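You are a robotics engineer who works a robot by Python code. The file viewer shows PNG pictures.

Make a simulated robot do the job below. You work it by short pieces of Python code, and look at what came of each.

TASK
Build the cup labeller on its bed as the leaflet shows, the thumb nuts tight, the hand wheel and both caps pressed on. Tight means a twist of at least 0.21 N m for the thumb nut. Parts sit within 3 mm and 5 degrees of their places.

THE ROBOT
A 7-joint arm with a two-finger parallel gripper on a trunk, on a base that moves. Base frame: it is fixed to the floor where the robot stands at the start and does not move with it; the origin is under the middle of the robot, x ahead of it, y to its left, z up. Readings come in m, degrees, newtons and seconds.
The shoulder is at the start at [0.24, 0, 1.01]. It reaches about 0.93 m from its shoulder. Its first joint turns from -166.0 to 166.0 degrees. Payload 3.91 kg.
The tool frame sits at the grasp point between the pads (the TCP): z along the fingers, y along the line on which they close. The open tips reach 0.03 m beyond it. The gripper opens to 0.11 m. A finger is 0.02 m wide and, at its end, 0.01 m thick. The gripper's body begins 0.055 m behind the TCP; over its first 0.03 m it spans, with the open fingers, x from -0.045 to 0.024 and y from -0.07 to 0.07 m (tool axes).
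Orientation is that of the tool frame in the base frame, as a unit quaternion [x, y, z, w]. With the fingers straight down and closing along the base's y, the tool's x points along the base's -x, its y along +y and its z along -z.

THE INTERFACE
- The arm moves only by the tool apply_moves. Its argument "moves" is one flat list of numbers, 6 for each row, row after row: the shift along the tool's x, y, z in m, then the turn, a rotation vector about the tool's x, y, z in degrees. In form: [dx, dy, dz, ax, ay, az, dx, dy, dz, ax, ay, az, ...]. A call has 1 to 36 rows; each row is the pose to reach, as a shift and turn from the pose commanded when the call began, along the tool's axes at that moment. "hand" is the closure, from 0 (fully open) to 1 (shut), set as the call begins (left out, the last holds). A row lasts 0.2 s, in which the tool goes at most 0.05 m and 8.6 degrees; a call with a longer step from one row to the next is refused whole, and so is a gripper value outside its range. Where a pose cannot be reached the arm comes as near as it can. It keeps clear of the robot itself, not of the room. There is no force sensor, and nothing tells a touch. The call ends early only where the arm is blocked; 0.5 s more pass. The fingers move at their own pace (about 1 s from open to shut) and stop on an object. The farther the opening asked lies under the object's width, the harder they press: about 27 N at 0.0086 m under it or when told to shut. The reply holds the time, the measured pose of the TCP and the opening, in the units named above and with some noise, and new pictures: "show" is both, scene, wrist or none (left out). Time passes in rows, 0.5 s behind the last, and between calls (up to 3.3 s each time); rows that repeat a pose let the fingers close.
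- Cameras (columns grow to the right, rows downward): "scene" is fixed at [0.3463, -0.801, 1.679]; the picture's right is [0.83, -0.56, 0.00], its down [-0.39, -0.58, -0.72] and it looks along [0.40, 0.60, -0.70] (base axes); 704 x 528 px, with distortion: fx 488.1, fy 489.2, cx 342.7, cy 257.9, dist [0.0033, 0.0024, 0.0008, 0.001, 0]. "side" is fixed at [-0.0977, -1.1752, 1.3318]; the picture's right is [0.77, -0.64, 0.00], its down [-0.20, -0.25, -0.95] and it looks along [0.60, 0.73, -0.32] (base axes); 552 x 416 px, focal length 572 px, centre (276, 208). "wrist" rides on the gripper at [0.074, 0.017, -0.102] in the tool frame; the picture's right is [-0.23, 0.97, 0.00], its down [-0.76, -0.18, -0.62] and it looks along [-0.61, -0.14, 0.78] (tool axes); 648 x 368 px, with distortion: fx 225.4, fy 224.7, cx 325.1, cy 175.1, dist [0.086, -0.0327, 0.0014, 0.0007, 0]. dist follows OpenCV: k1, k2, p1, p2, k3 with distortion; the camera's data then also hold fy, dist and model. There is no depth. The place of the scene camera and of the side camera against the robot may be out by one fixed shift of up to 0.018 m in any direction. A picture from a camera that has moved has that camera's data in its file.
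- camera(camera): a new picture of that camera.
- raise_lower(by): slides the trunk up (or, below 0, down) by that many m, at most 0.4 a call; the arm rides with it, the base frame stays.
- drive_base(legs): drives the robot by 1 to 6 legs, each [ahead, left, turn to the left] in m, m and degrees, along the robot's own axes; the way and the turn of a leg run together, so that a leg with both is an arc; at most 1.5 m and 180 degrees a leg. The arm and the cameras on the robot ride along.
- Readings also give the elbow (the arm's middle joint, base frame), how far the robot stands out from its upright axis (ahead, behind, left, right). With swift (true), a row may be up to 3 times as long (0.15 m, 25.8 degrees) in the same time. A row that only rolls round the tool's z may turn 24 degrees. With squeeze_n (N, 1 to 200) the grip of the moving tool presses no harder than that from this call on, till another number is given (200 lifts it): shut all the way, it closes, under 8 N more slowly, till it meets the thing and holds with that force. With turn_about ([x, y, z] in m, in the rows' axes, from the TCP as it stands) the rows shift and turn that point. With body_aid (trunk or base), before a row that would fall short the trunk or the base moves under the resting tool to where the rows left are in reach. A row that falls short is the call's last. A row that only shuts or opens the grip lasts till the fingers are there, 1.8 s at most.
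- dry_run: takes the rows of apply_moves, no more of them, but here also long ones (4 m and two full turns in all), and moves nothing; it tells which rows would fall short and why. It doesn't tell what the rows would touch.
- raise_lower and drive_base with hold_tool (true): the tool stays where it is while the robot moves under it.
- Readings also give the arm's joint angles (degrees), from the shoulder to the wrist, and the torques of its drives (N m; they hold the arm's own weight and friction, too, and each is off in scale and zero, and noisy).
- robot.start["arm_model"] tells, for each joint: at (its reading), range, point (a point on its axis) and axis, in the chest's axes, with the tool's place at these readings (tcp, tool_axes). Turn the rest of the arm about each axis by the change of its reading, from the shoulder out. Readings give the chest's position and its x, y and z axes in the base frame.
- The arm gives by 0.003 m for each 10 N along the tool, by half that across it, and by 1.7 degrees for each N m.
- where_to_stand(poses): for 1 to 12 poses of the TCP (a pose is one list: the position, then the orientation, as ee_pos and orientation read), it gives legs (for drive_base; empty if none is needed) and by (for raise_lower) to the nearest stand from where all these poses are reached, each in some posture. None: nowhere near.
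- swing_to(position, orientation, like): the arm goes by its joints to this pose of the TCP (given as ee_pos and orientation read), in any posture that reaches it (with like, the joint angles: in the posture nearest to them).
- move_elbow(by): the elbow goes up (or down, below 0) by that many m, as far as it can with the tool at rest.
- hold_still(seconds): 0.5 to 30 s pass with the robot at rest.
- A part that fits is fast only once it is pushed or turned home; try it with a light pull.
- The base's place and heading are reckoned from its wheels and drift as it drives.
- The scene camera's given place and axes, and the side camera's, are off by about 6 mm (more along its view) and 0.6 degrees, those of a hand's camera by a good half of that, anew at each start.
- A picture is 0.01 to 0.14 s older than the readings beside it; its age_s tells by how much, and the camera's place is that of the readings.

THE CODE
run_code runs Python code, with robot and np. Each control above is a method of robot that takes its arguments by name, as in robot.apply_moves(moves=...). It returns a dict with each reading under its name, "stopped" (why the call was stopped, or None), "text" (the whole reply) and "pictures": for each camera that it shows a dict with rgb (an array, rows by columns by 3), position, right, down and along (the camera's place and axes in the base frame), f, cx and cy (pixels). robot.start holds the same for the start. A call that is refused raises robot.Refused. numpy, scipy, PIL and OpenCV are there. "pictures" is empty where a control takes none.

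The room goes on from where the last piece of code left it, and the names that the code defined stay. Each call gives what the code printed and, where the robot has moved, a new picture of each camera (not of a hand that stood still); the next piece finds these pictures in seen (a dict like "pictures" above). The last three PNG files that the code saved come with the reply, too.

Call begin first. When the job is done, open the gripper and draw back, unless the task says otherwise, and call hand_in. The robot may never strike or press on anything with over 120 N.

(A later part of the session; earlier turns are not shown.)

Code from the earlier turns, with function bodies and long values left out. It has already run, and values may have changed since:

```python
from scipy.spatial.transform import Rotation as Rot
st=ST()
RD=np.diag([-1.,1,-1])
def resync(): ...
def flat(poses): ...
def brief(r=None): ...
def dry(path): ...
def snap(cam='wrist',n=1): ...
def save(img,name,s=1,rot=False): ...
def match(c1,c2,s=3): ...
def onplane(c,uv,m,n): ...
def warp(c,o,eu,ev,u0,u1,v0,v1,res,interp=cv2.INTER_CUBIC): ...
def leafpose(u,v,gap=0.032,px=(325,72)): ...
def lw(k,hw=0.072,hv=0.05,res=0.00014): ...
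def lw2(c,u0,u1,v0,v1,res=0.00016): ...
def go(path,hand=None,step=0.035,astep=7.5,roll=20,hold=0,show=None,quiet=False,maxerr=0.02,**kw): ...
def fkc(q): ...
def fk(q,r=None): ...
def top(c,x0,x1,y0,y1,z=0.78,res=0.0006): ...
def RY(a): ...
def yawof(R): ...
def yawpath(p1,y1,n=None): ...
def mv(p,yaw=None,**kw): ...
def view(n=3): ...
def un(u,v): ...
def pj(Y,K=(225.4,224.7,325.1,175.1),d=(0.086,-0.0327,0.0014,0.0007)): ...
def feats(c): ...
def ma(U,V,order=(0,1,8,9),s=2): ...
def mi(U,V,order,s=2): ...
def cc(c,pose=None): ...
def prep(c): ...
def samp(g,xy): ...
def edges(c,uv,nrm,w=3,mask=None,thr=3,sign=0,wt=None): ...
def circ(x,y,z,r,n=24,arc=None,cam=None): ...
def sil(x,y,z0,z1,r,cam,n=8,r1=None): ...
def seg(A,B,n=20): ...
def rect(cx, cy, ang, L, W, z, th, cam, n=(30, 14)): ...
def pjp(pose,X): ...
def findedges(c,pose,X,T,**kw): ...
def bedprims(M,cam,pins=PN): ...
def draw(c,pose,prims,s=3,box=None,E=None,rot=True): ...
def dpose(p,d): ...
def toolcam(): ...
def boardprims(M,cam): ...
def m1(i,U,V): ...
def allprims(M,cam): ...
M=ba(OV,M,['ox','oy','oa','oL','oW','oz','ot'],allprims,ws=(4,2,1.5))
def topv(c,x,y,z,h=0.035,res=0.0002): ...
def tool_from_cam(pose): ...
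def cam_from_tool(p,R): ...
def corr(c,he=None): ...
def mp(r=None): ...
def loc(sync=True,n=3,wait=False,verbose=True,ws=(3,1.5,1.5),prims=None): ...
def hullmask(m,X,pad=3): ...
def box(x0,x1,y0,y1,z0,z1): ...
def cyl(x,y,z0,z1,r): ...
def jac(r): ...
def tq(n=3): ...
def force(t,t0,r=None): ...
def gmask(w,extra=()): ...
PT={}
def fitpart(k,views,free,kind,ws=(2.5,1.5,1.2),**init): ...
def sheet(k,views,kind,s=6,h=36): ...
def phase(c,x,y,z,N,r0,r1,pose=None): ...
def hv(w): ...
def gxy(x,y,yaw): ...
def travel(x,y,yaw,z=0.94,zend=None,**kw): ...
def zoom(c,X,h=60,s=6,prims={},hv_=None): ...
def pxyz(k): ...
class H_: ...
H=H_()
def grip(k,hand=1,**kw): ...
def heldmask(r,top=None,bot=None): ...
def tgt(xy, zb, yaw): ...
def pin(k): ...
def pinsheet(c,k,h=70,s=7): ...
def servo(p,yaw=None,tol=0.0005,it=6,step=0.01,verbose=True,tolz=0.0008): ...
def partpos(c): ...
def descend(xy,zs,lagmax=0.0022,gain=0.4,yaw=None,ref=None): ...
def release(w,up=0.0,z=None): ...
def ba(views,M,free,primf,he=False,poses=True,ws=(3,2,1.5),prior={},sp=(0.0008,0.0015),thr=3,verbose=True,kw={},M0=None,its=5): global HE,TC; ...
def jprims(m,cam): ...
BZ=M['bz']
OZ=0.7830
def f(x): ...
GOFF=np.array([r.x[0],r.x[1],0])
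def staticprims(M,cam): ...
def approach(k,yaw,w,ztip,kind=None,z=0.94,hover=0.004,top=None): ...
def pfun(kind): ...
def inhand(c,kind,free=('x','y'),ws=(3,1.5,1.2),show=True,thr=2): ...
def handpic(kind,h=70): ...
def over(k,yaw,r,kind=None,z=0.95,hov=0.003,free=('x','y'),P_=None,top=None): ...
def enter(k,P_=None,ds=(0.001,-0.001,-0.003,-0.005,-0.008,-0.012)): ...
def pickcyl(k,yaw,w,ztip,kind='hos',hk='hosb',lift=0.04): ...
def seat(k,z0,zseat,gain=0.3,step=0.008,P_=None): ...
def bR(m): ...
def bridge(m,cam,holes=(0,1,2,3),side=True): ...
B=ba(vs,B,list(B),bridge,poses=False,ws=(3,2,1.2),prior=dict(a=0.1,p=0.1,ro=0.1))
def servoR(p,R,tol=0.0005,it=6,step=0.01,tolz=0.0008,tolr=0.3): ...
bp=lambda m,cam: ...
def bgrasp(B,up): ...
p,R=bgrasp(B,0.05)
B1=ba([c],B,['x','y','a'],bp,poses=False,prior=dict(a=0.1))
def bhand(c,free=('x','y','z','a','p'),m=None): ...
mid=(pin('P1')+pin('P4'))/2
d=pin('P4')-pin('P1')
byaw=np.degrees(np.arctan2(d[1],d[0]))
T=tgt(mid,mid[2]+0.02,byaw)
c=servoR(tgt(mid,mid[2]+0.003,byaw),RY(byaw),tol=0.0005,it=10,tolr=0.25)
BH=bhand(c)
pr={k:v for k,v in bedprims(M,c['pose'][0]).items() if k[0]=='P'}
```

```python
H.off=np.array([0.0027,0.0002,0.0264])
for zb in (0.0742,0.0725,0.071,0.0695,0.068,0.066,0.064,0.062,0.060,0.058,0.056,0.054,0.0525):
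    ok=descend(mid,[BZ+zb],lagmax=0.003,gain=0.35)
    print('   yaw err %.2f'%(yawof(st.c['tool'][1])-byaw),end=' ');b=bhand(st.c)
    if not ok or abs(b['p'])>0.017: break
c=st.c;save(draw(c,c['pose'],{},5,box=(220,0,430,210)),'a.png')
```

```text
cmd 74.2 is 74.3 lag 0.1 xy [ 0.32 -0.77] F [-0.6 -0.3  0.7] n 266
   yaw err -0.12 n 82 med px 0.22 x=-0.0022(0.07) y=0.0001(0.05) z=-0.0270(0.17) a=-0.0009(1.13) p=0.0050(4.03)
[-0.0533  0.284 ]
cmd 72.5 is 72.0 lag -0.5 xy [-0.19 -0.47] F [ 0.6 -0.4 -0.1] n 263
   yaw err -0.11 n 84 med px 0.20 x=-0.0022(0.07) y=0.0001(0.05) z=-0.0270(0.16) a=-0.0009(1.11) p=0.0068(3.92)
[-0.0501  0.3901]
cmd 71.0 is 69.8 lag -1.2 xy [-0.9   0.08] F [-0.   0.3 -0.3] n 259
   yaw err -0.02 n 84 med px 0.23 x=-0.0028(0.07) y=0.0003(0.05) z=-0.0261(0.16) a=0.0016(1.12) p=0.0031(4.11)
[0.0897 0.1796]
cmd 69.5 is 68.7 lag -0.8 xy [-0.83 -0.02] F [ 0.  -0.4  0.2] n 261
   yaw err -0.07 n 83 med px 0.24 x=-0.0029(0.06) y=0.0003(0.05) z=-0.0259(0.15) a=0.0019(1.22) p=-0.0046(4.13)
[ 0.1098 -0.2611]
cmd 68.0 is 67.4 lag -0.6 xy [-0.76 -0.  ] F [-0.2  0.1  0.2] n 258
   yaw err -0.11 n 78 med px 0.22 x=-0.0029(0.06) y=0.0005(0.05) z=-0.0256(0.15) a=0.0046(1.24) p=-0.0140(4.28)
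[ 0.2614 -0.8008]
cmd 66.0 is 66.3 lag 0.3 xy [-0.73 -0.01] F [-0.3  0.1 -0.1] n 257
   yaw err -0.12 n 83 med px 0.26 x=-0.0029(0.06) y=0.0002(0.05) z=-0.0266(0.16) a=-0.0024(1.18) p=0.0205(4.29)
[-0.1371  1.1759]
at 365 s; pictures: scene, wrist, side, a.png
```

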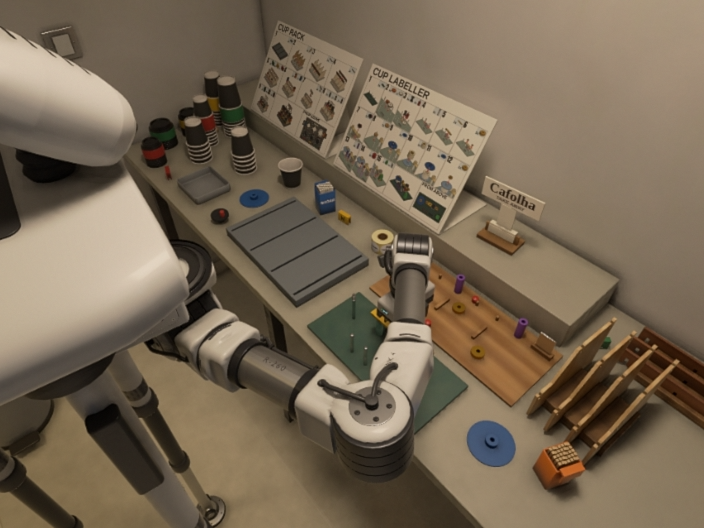

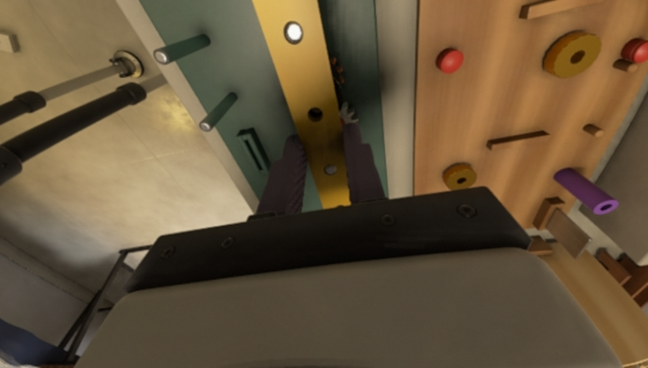

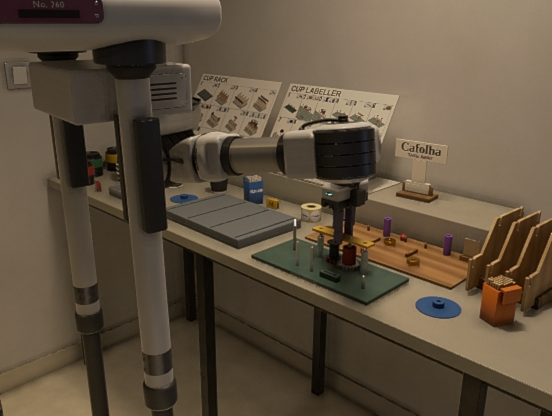

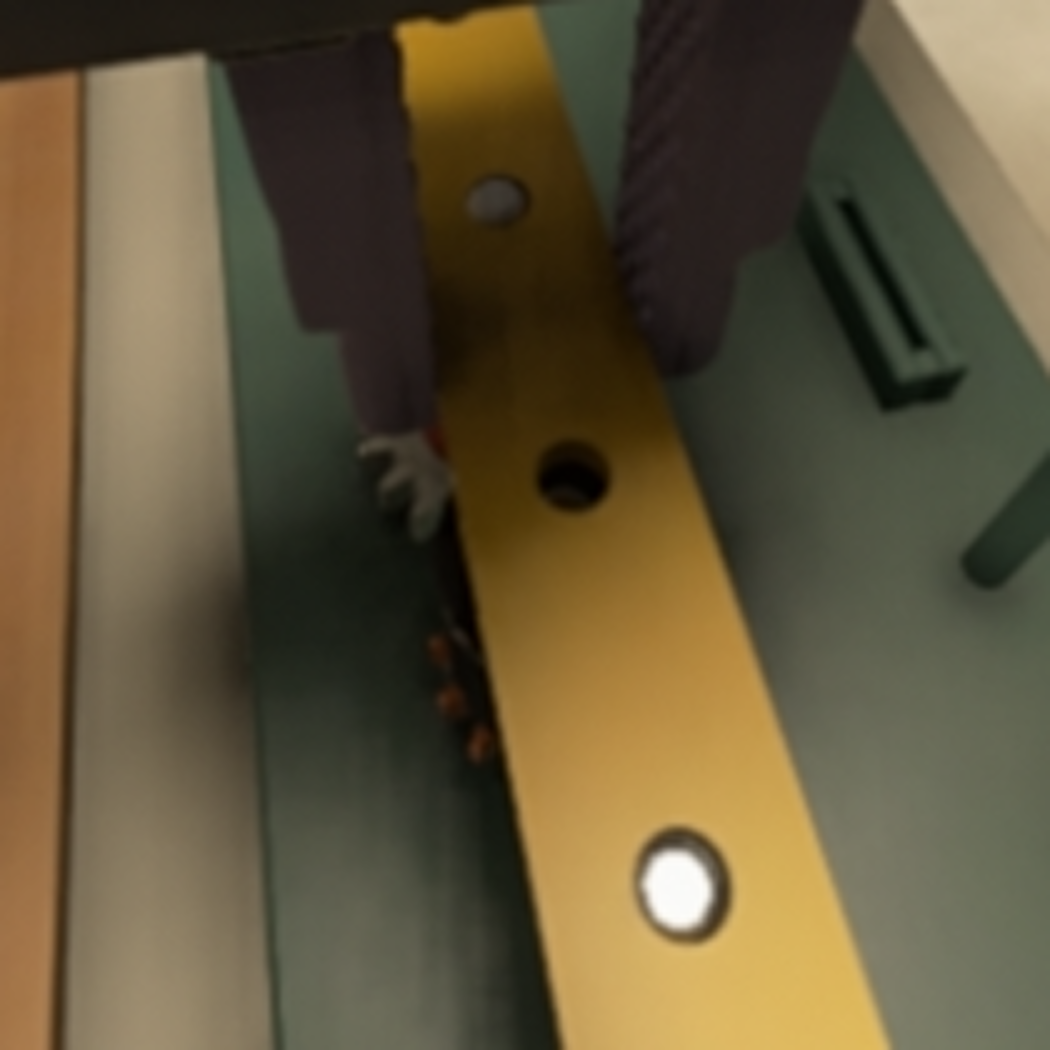

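```python
ok=descend(mid,BZ+np.array([0.064,0.062,0.060,0.058,0.056,0.054,0.0525,0.051]),lagmax=0.003,gain=0.3)
c=st.c;save(draw(c,c['pose'],bp(dict(B,x=mid[0],y=mid[1],z=BZ+0.057,a=np.radians(byaw),p=0),c['pose'][0]),5,box=(220,0,430,210)),'a.png')
```

```text
cmd 64.0 is 64.2 lag 0.2 xy [-0.5  -0.04] F [1.3 0.2 0.1] n 248
cmd 62.0 is 62.5 lag 0.5 xy [0.12 0.92] F [ 0.2 -0.3  0.7] n 241
cmd 60.0 is 60.0 lag 0.0 xy [0.1  1.08] F [ 0.9 -0.4 -0.3] n 234
cmd 58.0 is 58.4 lag 0.4 xy [-0.35  0.38] F [0.3 0.  0.2] n 232
cmd 56.0 is 56.2 lag 0.2 xy [0.04 0.93] F [ 0.6 -0.  -0.1] n 226
cmd 54.0 is 54.0 lag -0.0 xy [-0.44 -0.01] F [ 1.8 -0.5 -0.2] n 223
cmd 52.5 is 52.8 lag 0.3 xy [-0.4   0.08] F [ 1.1 -0.3 -0.1] n 225
cmd 51.0 is 51.7 lag 0.7 xy [0.23 0.73] F [ 1.  -1.3  1.4] n 223
at 370 s; pictures: scene, wrist, side, a.png
```

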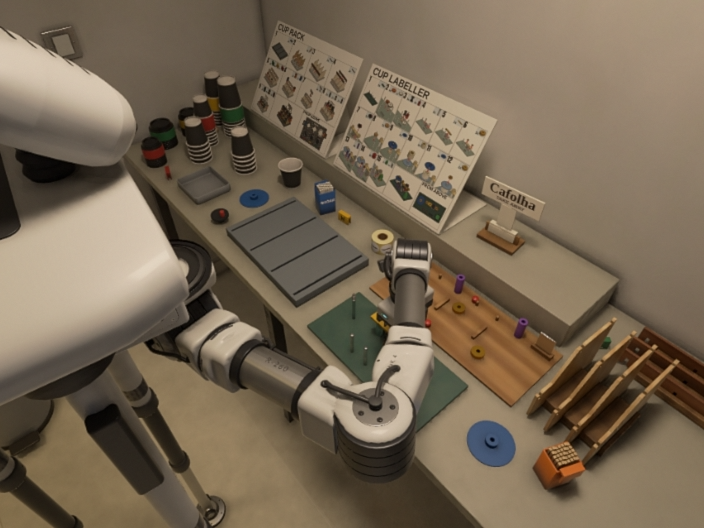

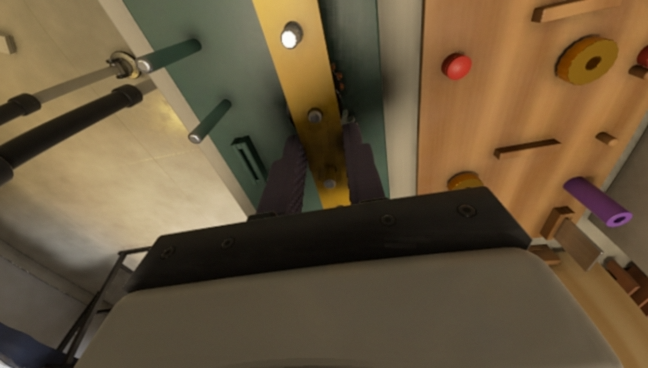

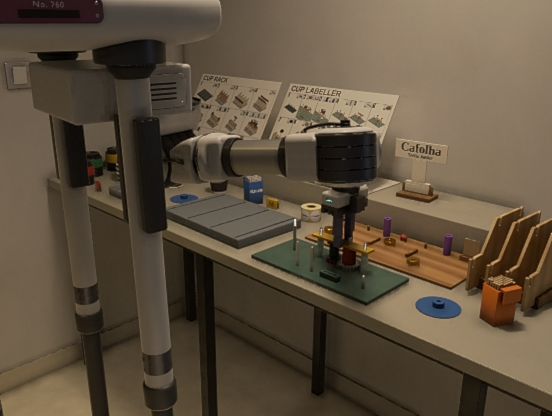

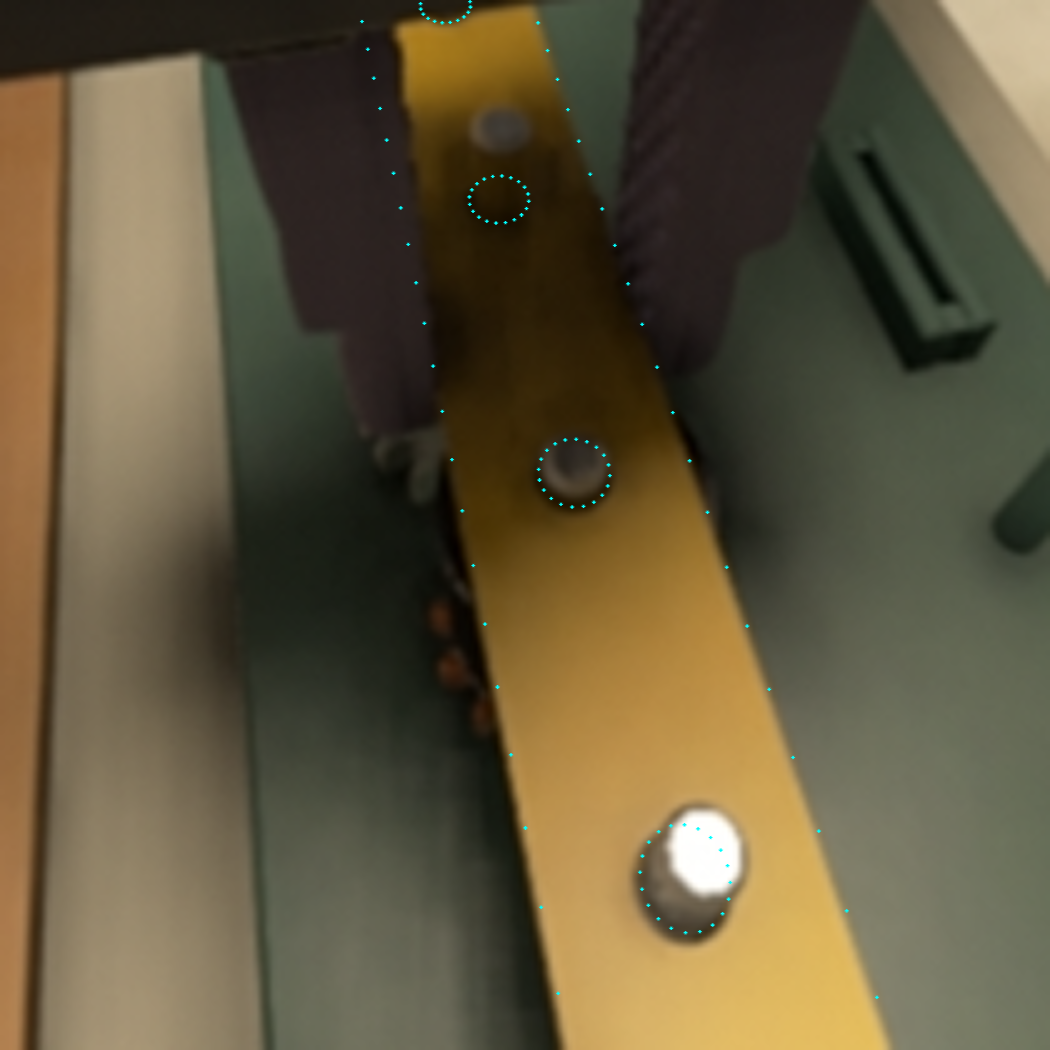

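```python
release(0.040,z=0.93);c=loc()
BB=ba([c],dict(B,x=mid[0],y=mid[1],z=BZ+0.057,a=np.radians(byaw),p=0),['x','y','z','a'],lambda m,cam:bridge(m,cam,holes=(),side=False),poses=False,prior=dict(a=0.1));print(BB['z']-BZ)
GOFF0=GOFF.copy();GOFF=np.array([0.0,0.0003,0])
c=pickcyl('nC',0,0.046,OZ+0.0025,kind='ho',hk='hob',lift=0.03)
```

```text
t 372.5 p [ 0.783  -0.3583  0.9287] err mm [ 0.4 -0.4 -1.3] deg [-0.1 -0.1 -0.1] w 0.0402 q [76.1, 102.2, -88.0, 124.1, -78.8, 84.8, -48.6] 
loc [ 0.7828 -0.3583  0.9295] vs cmd mm [ 0.16 -0.34 -0.53] deg [-0.02 -0.06 -0.15] n 284 med 0.15 sd [0.16 0.14 0.1 ] d [-0.9 -0.3 -0.5]
n 50 med px 0.06 x=0.7826(0.05) y=-0.3546(0.48) z=0.8445(0.55) a=-1.4732(0.92)
0.0577004947018942
t 377.5 p [ 0.9172 -0.4536  0.8592] err mm [-0.4  1.7  3.2] deg [0.1 0.1 0.2] w 0.0461 q [65.1, 90.8, -93.7, 91.4, -89.1, 86.3, -154.6] 
loc [ 0.917  -0.4532  0.8584] vs cmd mm [-0.55  2.04  2.35] deg [0.19 0.17 0.11] n 142 med 0.15 sd [0.18 0.2  0.15] d [-0.1  0.4 -0.4]
nC n 52 med px 0.14 x=0.9173(0.06) y=-0.4550(0.06)
servo 3 err [ 0.05 -0.47 -0.08] [0.09 0.16 0.03] n 144 med 0.16 d [-0.5  0.   0.5]
nC n 52 med px 0.21 x=0.9175(0.06) y=-0.4549(0.06)
servo 5 err [-0.1   0.    0.77] [0.06 0.06 0.12] n 117 med 0.17 d [-0.1 -0.5 -0.2]
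grip w 0.0289 top dz in tool 0.0238 tool [ 0.9194 -0.4539  0.8205]
n 46 med px 0.33 x=-0.0003(0.06) y=0.0001(0.06)
loc [ 0.9174 -0.4544  0.8493] vs cmd mm [-0.08  0.81 -0.52] deg [0.08 0.02 0.09] n 151 med 0.18 sd [0.16 0.19 0.15] d [ 0.4 -0.2 -0.6]
n 42 med px 0.24 x=-0.0002(0.06) y=0.0000(0.07) tx=0.0004(0.11) ty=0.0007(0.18)
at 387 s; pictures: scene, wrist, side, a.png, b.png
```

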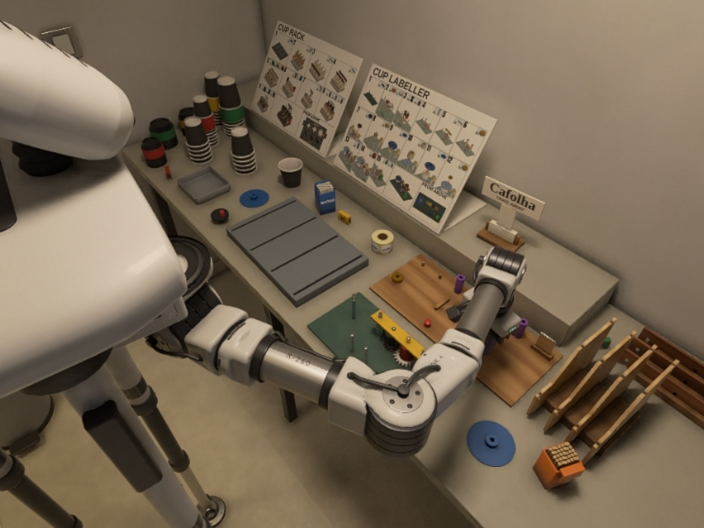

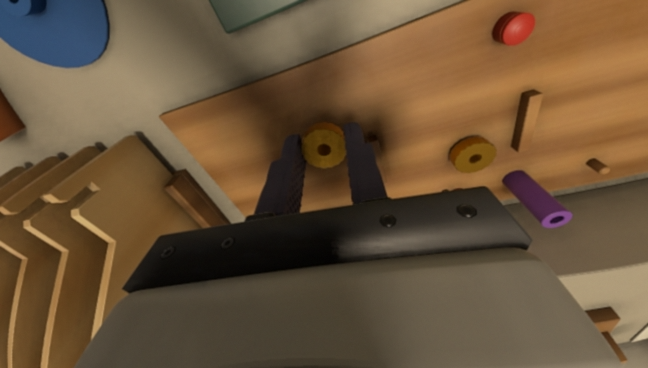

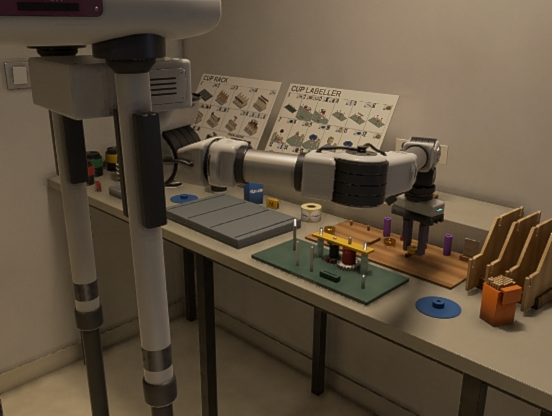

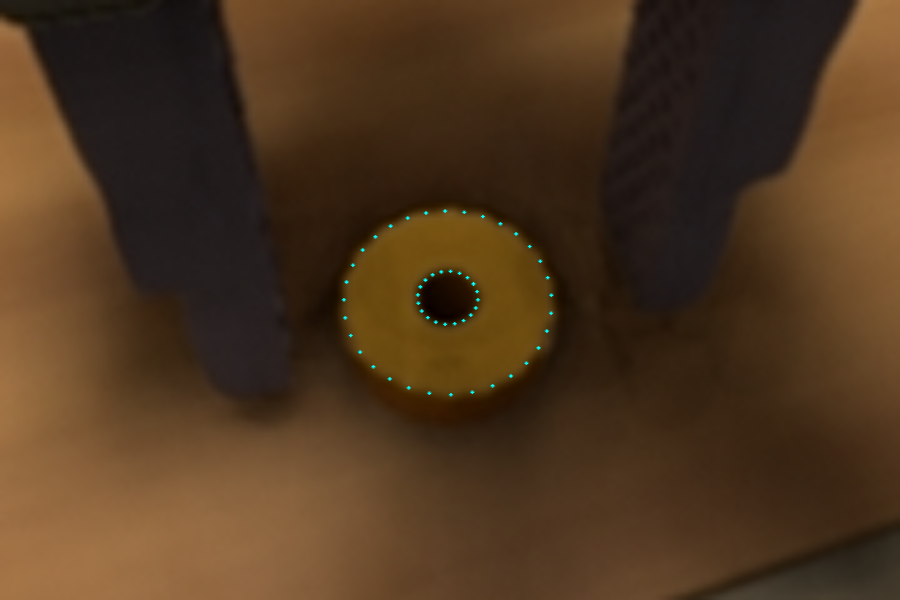

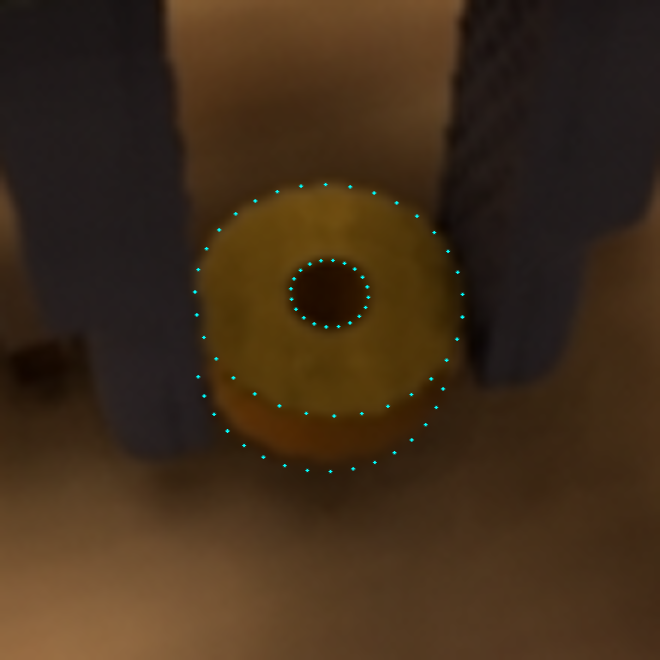

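```python
H.m=None;inhand(c,'ho',('x','y'))
c=over('P1',30,0.016,'ho',z=0.94);print(st.r['joint angles'],st.r['joint torques'])
zt=M['P1z']
ok=descend(pin('P1'),zt+np.array([0.001,-0.001,-0.0025,-0.004,-0.0055,-0.007,-0.0085,-0.010,-0.0115,-0.013,-0.0145,-0.016]),lagmax=0.0022)
save(pinsheet(st.c,'P1'),'a.png')
```

```text
n 38 med px 0.25 x=-0.0001(0.06) y=0.0001(0.07)
t 390.6 p [ 0.7765 -0.2944  0.9183] err mm [ 0.3 -2.3  0.7] deg [-0.   0.1 -0.2] w 0.0289 q [68.0, 94.3, -85.9, 127.6, -84.1, 90.6, -150.6] 
loc [ 0.7764 -0.2942  0.9183] vs cmd mm [ 0.21 -2.14  0.79] deg [ 0.08  0.15 -0.25] n 118 med 0.11 sd [0.18 0.29 0.13] d [-0.2 -0.5  0.7]
n 37 med px 0.21 x=-0.0004(0.06) y=0.0001(0.07)
in-hand change mm [ 0.22 -0.01  0.  ]
servo 0 err [0.21 0.31 0.26] [-0.26 -0.25  0.23] n 134 med 0.12 d [-0.1  0.5  1.2]
[67.7, 93.3, -88.3, 128.1, -86.8, 89.3, -150.4] [-0.25, 13.2, 7.27, -0.46, -0.08, 0.02, -0.12]
cmd 74.3 is 75.1 lag 0.8 xy [0.05 0.52] F [2.  0.6 1.6] n 139
cmd 72.3 is 73.6 lag 1.3 xy [-0.77 -0.14] F [2.2 0.8 2.6] n 132
cmd 70.8 is 71.9 lag 1.1 xy [-0.37 -0.2 ] F [2.5 0.3 1.2] n 137
cmd 69.3 is 69.2 lag -0.1 xy [ 0.77 -0.12] F [2.  0.7 0.1] n 138
cmd 67.8 is 68.1 lag 0.3 xy [ 0.69 -0.54] F [1.6 0.8 1.3] n 138
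cmd 66.3 is 66.5 lag 0.2 xy [ 0.64 -0.46] F [1.3 0.6 1.5] n 141
cmd 64.8 is 65.4 lag 0.7 xy [ 0.08 -0.03] F [ 2.4 -0.2  1.4] n 142
cmd 63.3 is 64.4 lag 1.1 xy [-0.22  0.11] F [1.5 0.1 1.7] n 144
cmd 61.8 is 62.6 lag 0.8 xy [0.16 0.08] F [ 0.4 -1.8  2.9] n 144
cmd 60.3 is 62.6 lag 2.3 xy [ 0.1 -0. ] F [2.3 0.3 7.4] n 144
BLOCKED
at 397 s; pictures: scene, wrist, side, a.png
```

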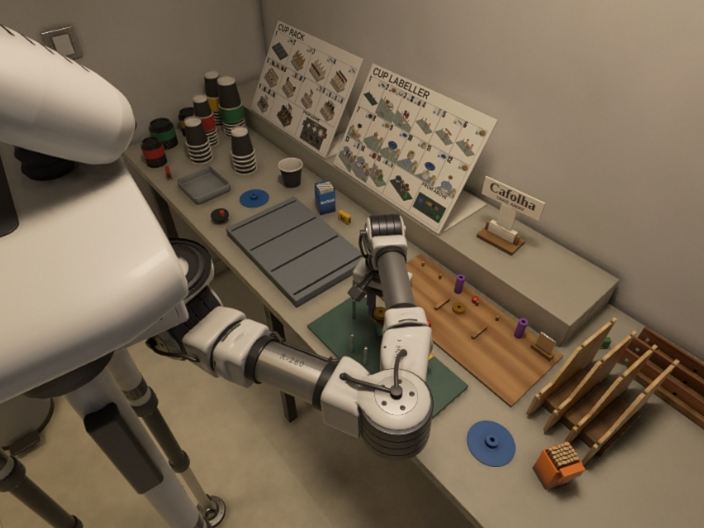

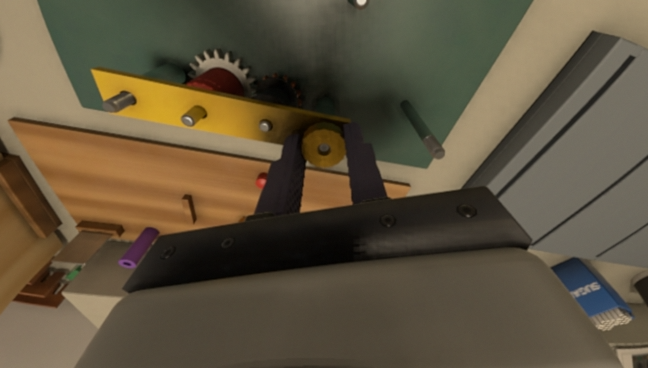

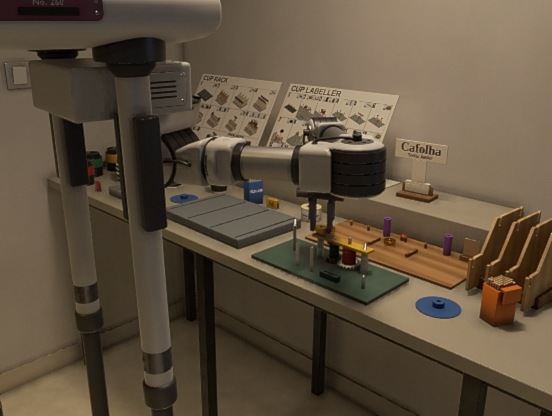

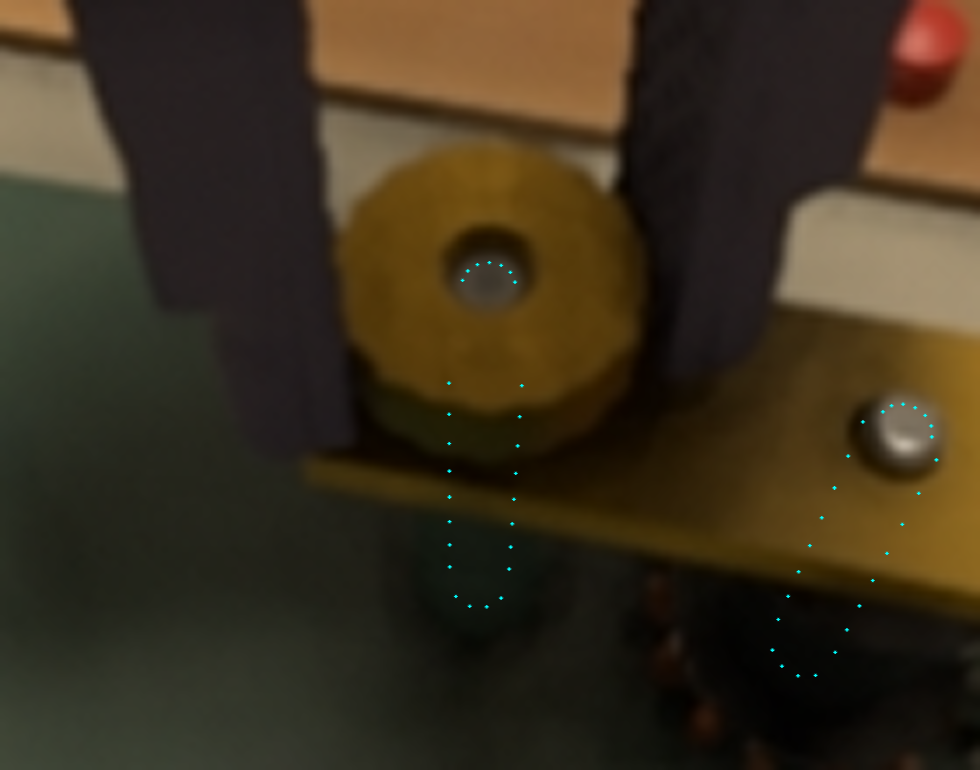

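```python
def knurl(c,N=None):
    d=dict(rgb=c['rgb']);pose=cam_from_tool(np.zeros(3),RD);o=RD@H.off
    a=np.radians(np.r_[np.arange(-50,50.1,1),np.arange(130,230.1,1)]);X=np.c_[o[0]+0.0148*np.cos(a),o[1]+0.0148*np.sin(a),np.full(len(a),o[2])]
    v=samp(prep(d),pjp(pose,X))[:,0];from scipy.ndimage import gaussian_filter1d
    v=np.r_[v[:101]-gaussian_filter1d(v[:101],8),v[101:]-gaussian_filter1d(v[101:],8)]
    if N is None: return [(n,round(abs((v*np.exp(1j*n*a)).mean()),2)) for n in range(12,26)]
    F=(v*np.exp(1j*N*a)).mean();return np.degrees(np.angle(F))/N,abs(F)
print(knurl(st.c))
def turn(k,n,step=20,pre=0.001,tmax=0.2,gain=0.3,NK=18,qmax=164,**kw):
    P_=pin(k);c=st.c
    for i in range(n):
        if st.r['joint angles'][6]+step>qmax: print('wrist end');return 'end'
        q=partpos(c);e=(q-P_)[:2];st.p=st.p+np.r_[np.clip(gain*e,-0.0004,0.0004),0]
        rv=Rot.from_matrix(c['tool'][1]@st.R.T).as_rotvec();rv[2]=0;st.R=Rot.from_rotvec(0.3*rv).as_matrix()@st.R
        zc=tgt(P_,q[2]-pre,st.yaw-step);zc[2]=np.clip(zc[2],st.p[2]-0.001,st.p[2]+0.001)
        mv(zc,st.yaw-step,quiet=True,astep=7,**kw);c=loc(sync=False,verbose=False);st.c=c;q=partpos(c);t=st.r['joint torques']
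        F=force(t,st.t0)
        print('yaw %.0f (%.1f) z %.2f cmd %.2f'%(st.yaw,(yawof(c['tool'][1])-st.yaw+180)%360-180,(q[2]-BZ)*1e3,(zc[2]-H.off[2]-H.h-BZ)*1e3),'xy',np.round((q-P_)[:2]*1e3,2),'t7',t[6],'F',F[:3].round(1),'w',st.r['width'],'kn %.1f %.1f'%knurl(c,NK),'q7',st.r['joint angles'][6])
        if t[6]-T7>tmax: return 'tight'
    return 'more'
T7=-0.07;st.t0=np.array(st.log[-9][2]['joint torques']);print(st.t0)
mv(st.p+[0,0,0.001],quiet=True,squeeze_n=12,hold=2);st.c=loc(sync=False);print(st.r['width'])
print(turn('P1',8))
```

```text
[(12, np.float64(0.71)), (13, np.float64(0.43)), (14, np.float64(0.78)), (15, np.float64(0.17)), (16, np.float64(0.25)), (17, np.float64(1.01)), (18, np.float64(0.41)), (19, np.float64(0.91)), (20, np.float64(0.81)), (21, np.float64(0.17)), (22, np.float64(0.25)), (23, np.float64(0.31)), (24, np.float64(0.45)), (25, np.float64(0.04))]
[ 0.29 12.26  6.51  0.1  -0.06 -0.01 -0.08]
loc [ 0.7762 -0.2918  0.8868] vs cmd mm [0.03 0.32 1.27] deg [-0.39 -0.2   0.11] n 144 med 0.14 sd [0.12 0.25 0.11] d [ 0.4 -0.3  0.2]
0.0293
yaw 10 (0.7) z 61.92 cmd 61.57 xy [0.39 0.11] t7 -0.04 F [-1.4 -1.4 -1.3] w 0.0287 kn -4.2 0.6 q7 -130.5
yaw -10 (0.7) z 61.75 cmd 60.92 xy [ 0.19 -0.18] t7 -0.06 F [-0.3 -0.1 -1.6] w 0.0287 kn 3.7 0.8 q7 -110.7
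yaw -30 (0.8) z 61.39 cmd 60.75 xy [ 0.22 -0.09] t7 -0.08 F [-0.5 -1.1  1. ] w 0.0287 kn 1.8 0.6 q7 -90.7
yaw -50 (0.6) z 61.20 cmd 60.39 xy [ 0.14 -0.04] t7 -0.11 F [ 2.3 -1.6  2. ] w 0.0287 kn 6.5 0.6 q7 -70.4
yaw -70 (0.2) z 61.38 cmd 60.20 xy [ 0.17 -0.14] t7 0.0 F [ 2.3 -0.9  0.6] w 0.0287 kn 2.7 0.4 q7 -50.4
yaw -90 (0.6) z 61.20 cmd 60.38 xy [ 0.02 -0.09] t7 -0.08 F [ 1.8 -1.5  1. ] w 0.0287 kn -0.2 0.3 q7 -30.5
yaw -110 (0.0) z 60.99 cmd 60.20 xy [-0.26 -0.08] t7 -0.02 F [ 4.4 -2.1  1.1] w 0.0287 kn -1.0 0.6 q7 -10.2
yaw -130 (0.5) z 61.39 cmd 59.99 xy [ 0.62 -0.58] t7 -0.1 F [ 0.4 -0.7  2. ] w 0.0287 kn -1.1 0.8 q7 9.2
more
at 405 s; pictures: scene, wrist, side
```

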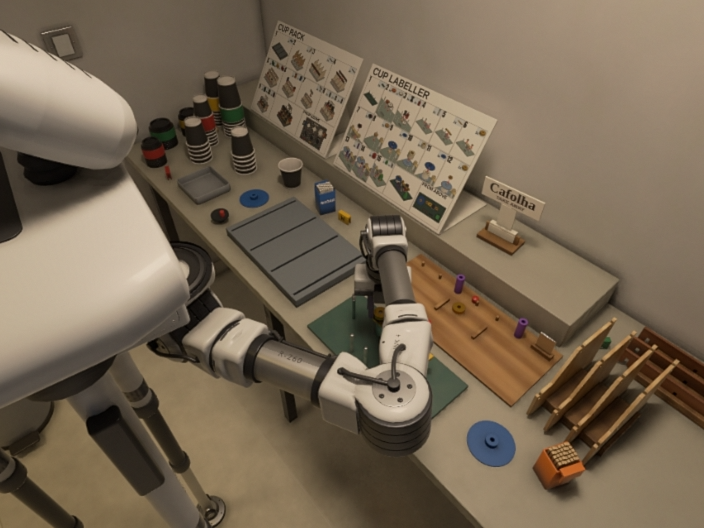

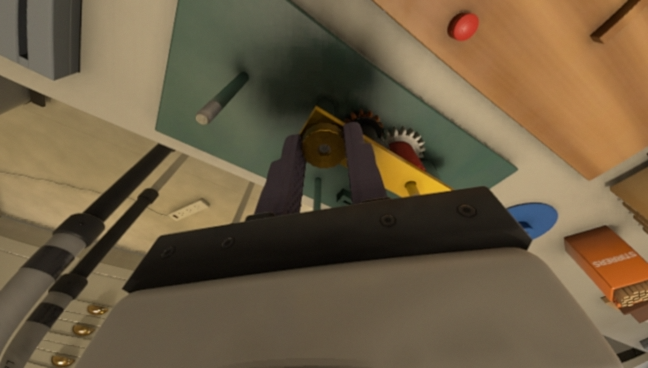

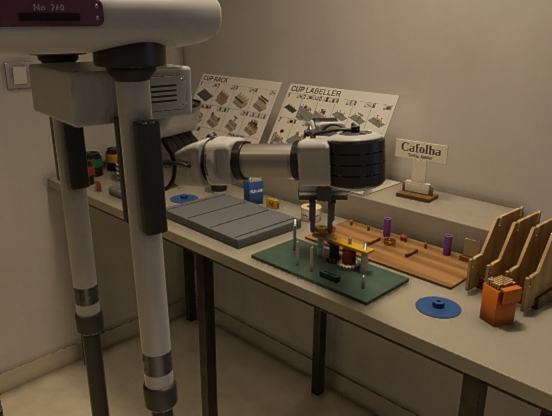

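```python
print(turn('P1',9,pre=0.0012))
save(pinsheet(st.c,'P1'),'a.png')
```

```text
yaw -150 (0.4) z 60.99 cmd 60.19 xy [ 0.44 -0.19] t7 -0.01 F [-0.3 -4.4  1.3] w 0.0287 kn -1.5 0.8 q7 29.4
yaw -170 (0.2) z 60.96 cmd 59.79 xy [ 0.13 -0.4 ] t7 0.01 F [ 0.2 -3.8 -1.3] w 0.0287 kn -3.6 0.4 q7 49.3
yaw -190 (0.5) z 60.99 cmd 59.76 xy [-0.06 -0.27] t7 -0.07 F [ 0.6 -2.1 -0.6] w 0.0287 kn -2.6 0.7 q7 69.0
yaw -210 (0.5) z 60.51 cmd 59.79 xy [-0.67  0.04] t7 -0.08 F [ 3.1 -2.9  0. ] w 0.0287 kn 2.1 0.5 q7 89.2
yaw -230 (0.6) z 60.37 cmd 59.31 xy [-0.41  0.17] t7 -0.07 F [ 0.1 -1.8  2.1] w 0.0287 kn 2.8 0.8 q7 109.1
yaw -250 (0.6) z 60.10 cmd 59.17 xy [-0.3   0.39] t7 -0.1 F [ 1.2 -5.2  2.7] w 0.0287 kn 0.9 0.7 q7 129.4
yaw -270 (0.6) z 59.97 cmd 58.90 xy [-0.04  0.4 ] t7 -0.1 F [-1.  -3.9  2.3] w 0.0287 kn 1.1 0.4 q7 149.1
wrist end
end
at 412 s; pictures: scene, wrist, side, a.png
```

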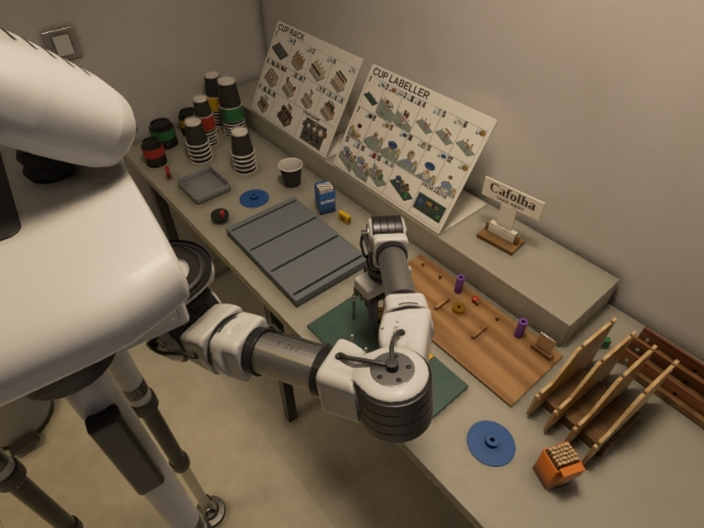

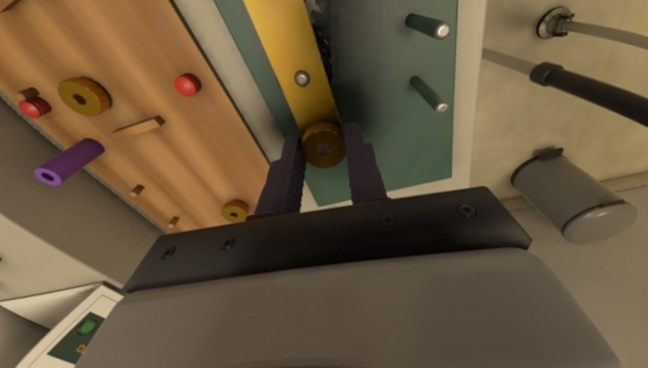

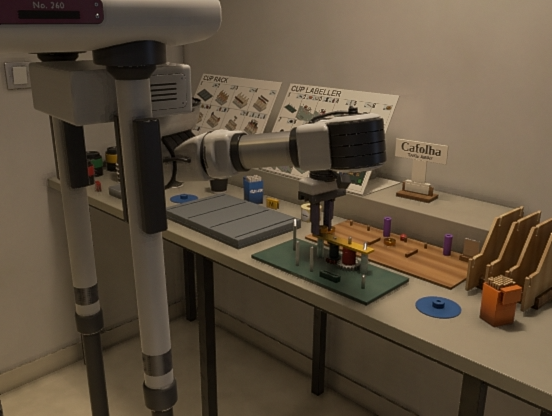

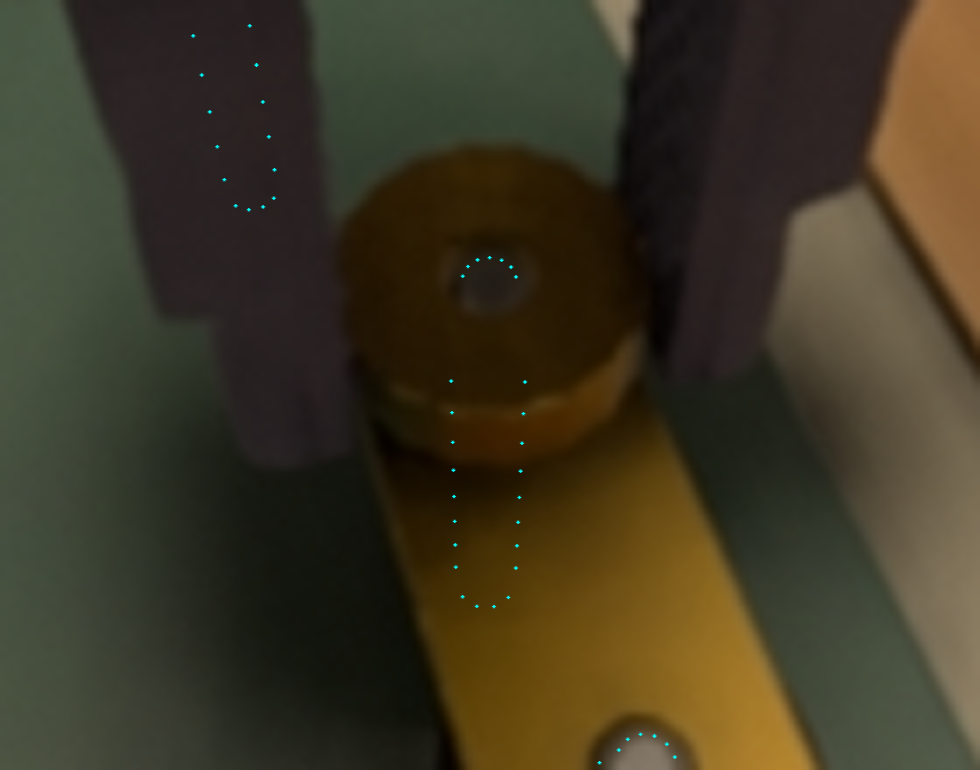

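```python
def regrip(k,yaw0,sq=12,w=0.042):
    P_=pin(k);zb=partpos(st.c)[2]
    mv(st.p,hand=hv(w),hold=3,quiet=True);st.mask=gmask(st.r['width'],[cyl(0,0,H.off[2],H.off[2]+H.h,0.016)]);c=loc(verbose=False)
    H.off=np.array([0.0001,0.0001,H.off[2]])
    n=int(np.ceil(abs(yaw0-st.yaw)/80));ys=np.linspace(st.yaw,yaw0,n+1)[1:]
    for y in ys:
        mv(tgt(P_,zb+0.001,y),y,quiet=True);c=loc(verbose=False)
    c=servo(tgt(P_,zb,yaw0),yaw0,tol=0.0006,tolz=0.0006,it=8);st.t0=np.array(st.r['joint torques'])
    mv(st.p,hand=1,hold=6,quiet=True,squeeze_n=sq);heldmask(0.016);c=loc(sync=False);st.c=c
    H.off[2]=c['tool'][0][2]-zb-H.h;print('w',st.r['width'],'off',H.off)
regrip('P1',30)
print(turn('P1',16,pre=0.0008))
```

```text
servo 0 err [-0.14  0.19 -0.51] [0.16 0.01 0.13] n 148 med 0.18 d [ 1.2 -0.   2.2]
loc [ 0.7762 -0.2921  0.8834] vs cmd mm [-0.01  0.04 -0.8 ] deg [ 0.04 -0.15  0.14] n 149 med 0.18 sd [0.11 0.25 0.1 ] d [ 0.5 -0.2  1.6]
w 0.0288 off [0.0001 0.0001 0.023 ]
yaw 10 (0.7) z 59.84 cmd 59.77 xy [ 0.08 -0.08] t7 -0.08 F [-1.8 -0.7  2.2] w 0.0288 kn -1.4 0.8 q7 -130.4
yaw -10 (0.5) z 59.42 cmd 59.04 xy [ 0.05 -0.04] t7 -0.1 F [ 1.4 -1.9  5.3] w 0.0288 kn -0.4 0.3 q7 -110.0
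yaw -30 (0.6) z 59.05 cmd 58.62 xy [0.1  0.12] t7 -0.11 F [ 1.5 -0.1  5.3] w 0.0288 kn 1.0 0.7 q7 -90.0
yaw -50 (0.6) z 58.81 cmd 58.25 xy [0.06 0.22] t7 -0.1 F [ 0.8 -0.   5.2] w 0.0288 kn -1.7 0.6 q7 -70.1
yaw -70 (0.2) z 58.71 cmd 58.01 xy [0.08 0.12] t7 -0.01 F [3.  0.1 5. ] w 0.0288 kn -2.1 0.5 q7 -50.2
yaw -90 (0.5) z 58.40 cmd 57.91 xy [ 0.02 -0.01] t7 -0.1 F [2.8 0.2 3.5] w 0.0288 kn -0.9 0.6 q7 -30.3
yaw -110 (0.4) z 58.46 cmd 57.60 xy [-0.36  0.99] t7 -0.07 F [0.7 1.8 4.6] w 0.0288 kn -1.1 0.6 q7 -10.5
yaw -130 (0.6) z 58.70 cmd 57.66 xy [ 0.69 -0.37] t7 -0.06 F [4.6 0.4 2.8] w 0.0288 kn -1.9 1.0 q7 9.8
yaw -150 (0.0) z 58.17 cmd 57.90 xy [ 0.23 -0.83] t7 -0.07 F [ 1.4 -2.2  2.1] w 0.0288 kn -2.0 0.9 q7 29.7
yaw -170 (0.1) z 58.21 cmd 57.37 xy [ 0.27 -0.72] t7 -0.09 F [-0.4 -1.2  2.4] w 0.0288 kn -2.0 0.9 q7 49.9
yaw -190 (0.4) z 57.81 cmd 57.41 xy [ 0.09 -0.02] t7 -0.09 F [ 1.9 -1.6  5.9] w 0.0288 kn -1.9 1.1 q7 70.0
yaw -210 (0.4) z 57.50 cmd 57.01 xy [-0.63 -0.01] t7 -0.08 F [ 2.1 -2.2  2.5] w 0.0288 kn -0.9 1.1 q7 90.1
yaw -230 (0.6) z 57.26 cmd 56.70 xy [-0.38  0.2 ] t7 -0.06 F [ 1.8 -0.6  4.6] w 0.0288 kn -0.3 0.7 q7 109.6
yaw -250 (0.6) z 57.00 cmd 56.46 xy [-0.31  0.37] t7 -0.09 F [ 1.8 -1.   5.7] w 0.0288 kn -0.2 0.7 q7 129.9
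yaw -270 (0.1) z 56.66 cmd 56.20 xy [0.01 0.38] t7 -0.02 F [ 1.6 -1.5  5.6] w 0.0288 kn -1.1 0.5 q7 149.9
wrist end
end
at 440 s; pictures: scene, wrist, side
```

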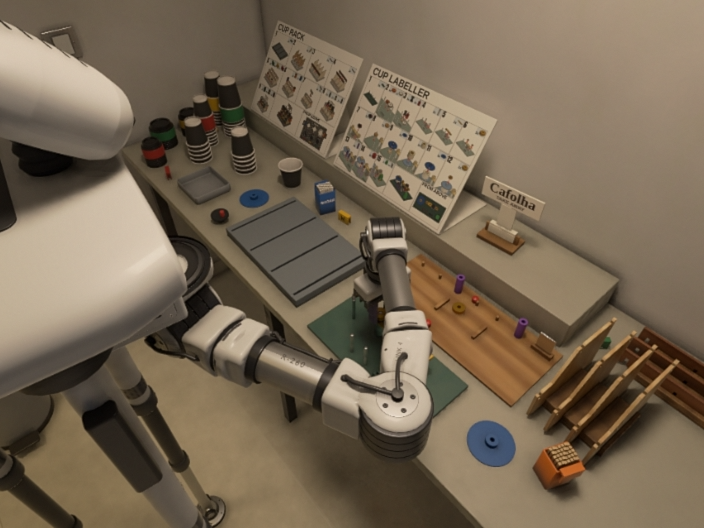

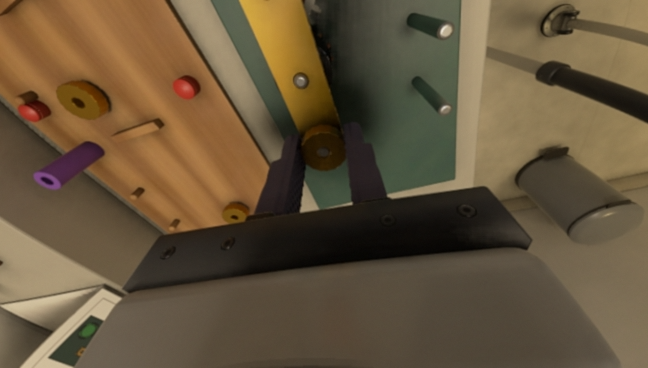

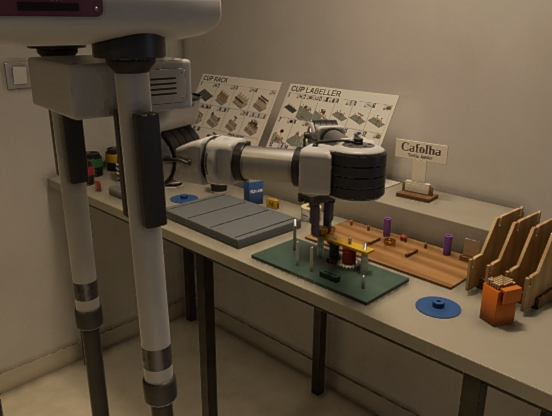

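```python
def nutz(c,k,z0):
    m=ba([dict(rgb=c['rgb'],pose=c['pose'],mask=gmask(st.r['width']))],dict(PT['nC'],x=M[k+'x'],y=M[k+'y'],z=z0),['z'],pfun('o'),poses=False,ws=(2,1.5,1.2),verbose=False,thr=2);return m['z']
zt=nutz(st.c,'P1',partpos(st.c)[2]+H.h);print('nut bottom',(zt-H.h-BZ)*1e3,ba.n,ba.med)
H.off[2]=st.c['tool'][0][2]-zt
a=pinsheet(st.c,'P1')
regrip('P1',30)
print((nutz(st.c,'P1',zt)-H.h-BZ)*1e3)
save(np.hstack([a,pinsheet(st.c,'P1')]),'a.png')
print(turn('P1',14,step=12,pre=0.0004))
```

```text
nut bottom 59.716934305338086 18 0.4660931951653109
servo 1 err [0.09 0.43 0.18] [-0.03 -0.23  0.08] n 136 med 0.13 d [-0.2  0.3  0. ]
loc [ 0.7768 -0.2917  0.8802] vs cmd mm [0.59 0.41 0.1 ] deg [-0.11 -0.32  0.07] n 131 med 0.13 sd [0.11 0.25 0.1 ] d [0.1 0.4 0.1]
w 0.0284 off [0.0001 0.0001 0.02  ]
60.07100181397762
yaw 18 (0.3) z 59.54 cmd 59.32 xy [1.06 0.37] t7 -0.03 F [ 1.3 -1.5 -0.4] w 0.0284 kn -3.3 0.7 q7 -138.1
yaw 6 (0.4) z 59.61 cmd 59.14 xy [ 0.83 -0.18] t7 0.0 F [ 1.9 -0.8 -0.5] w 0.0284 kn -1.2 0.4 q7 -126.4
yaw -6 (0.5) z 59.43 cmd 59.21 xy [ 0.83 -0.3 ] t7 -0.01 F [6.7 0.7 1.6] w 0.0284 kn -2.2 0.7 q7 -114.3
yaw -18 (0.4) z 59.01 cmd 59.03 xy [ 0.57 -0.2 ] t7 -0.05 F [4.  1.7 1.2] w 0.0284 kn 3.7 1.0 q7 -102.4
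yaw -30 (0.3) z 58.73 cmd 58.61 xy [ 0.54 -0.29] t7 -0.03 F [ 4.9 -1.5  1.5] w 0.0284 kn 2.1 0.7 q7 -90.1
yaw -42 (0.4) z 58.53 cmd 58.33 xy [ 0.29 -0.17] t7 -0.03 F [6.9 0.4 2.3] w 0.0284 kn 0.8 0.5 q7 -78.5
yaw -54 (-0.1) z 58.33 cmd 58.13 xy [ 0.07 -0.01] t7 -0.02 F [ 3.2 -1.5  2.7] w 0.0284 kn -0.6 0.5 q7 -66.1
yaw -66 (0.5) z 58.32 cmd 57.93 xy [ 0.06 -0.07] t7 0.0 F [4.8 1.1 2.7] w 0.0284 kn -0.7 0.7 q7 -54.5
yaw -78 (0.3) z 58.53 cmd 57.92 xy [ 0.06 -0.14] t7 -0.03 F [5.5 2.1 2.5] w 0.0284 kn -0.8 0.6 q7 -42.5
yaw -90 (0.5) z 58.40 cmd 58.13 xy [-0.06 -0.19] t7 -0.05 F [ 4.4 -0.4  2.3] w 0.0284 kn -0.5 0.7 q7 -30.1
yaw -102 (0.6) z 58.53 cmd 58.00 xy [-0.1  -0.27] t7 -0.09 F [ 3.9 -1.1  3. ] w 0.0284 kn -0.6 0.6 q7 -18.0
yaw -114 (0.3) z 58.43 cmd 58.13 xy [-0.2  -0.28] t7 0.02 F [ 6.6 -2.   2.1] w 0.0284 kn 1.1 0.5 q7 -6.3
yaw -126 (0.2) z 58.60 cmd 58.03 xy [-0.11 -0.45] t7 -0.07 F [7.4 1.1 2.5] w 0.0284 kn 1.6 0.8 q7 5.7
yaw -138 (0.1) z 58.62 cmd 58.20 xy [-0.3  -0.47] t7 0.07 F [ 9.6 -0.8  2.7] w 0.0284 kn -0.2 0.5 q7 17.7
more
at 465 s; pictures: scene, wrist, side, a.png
```

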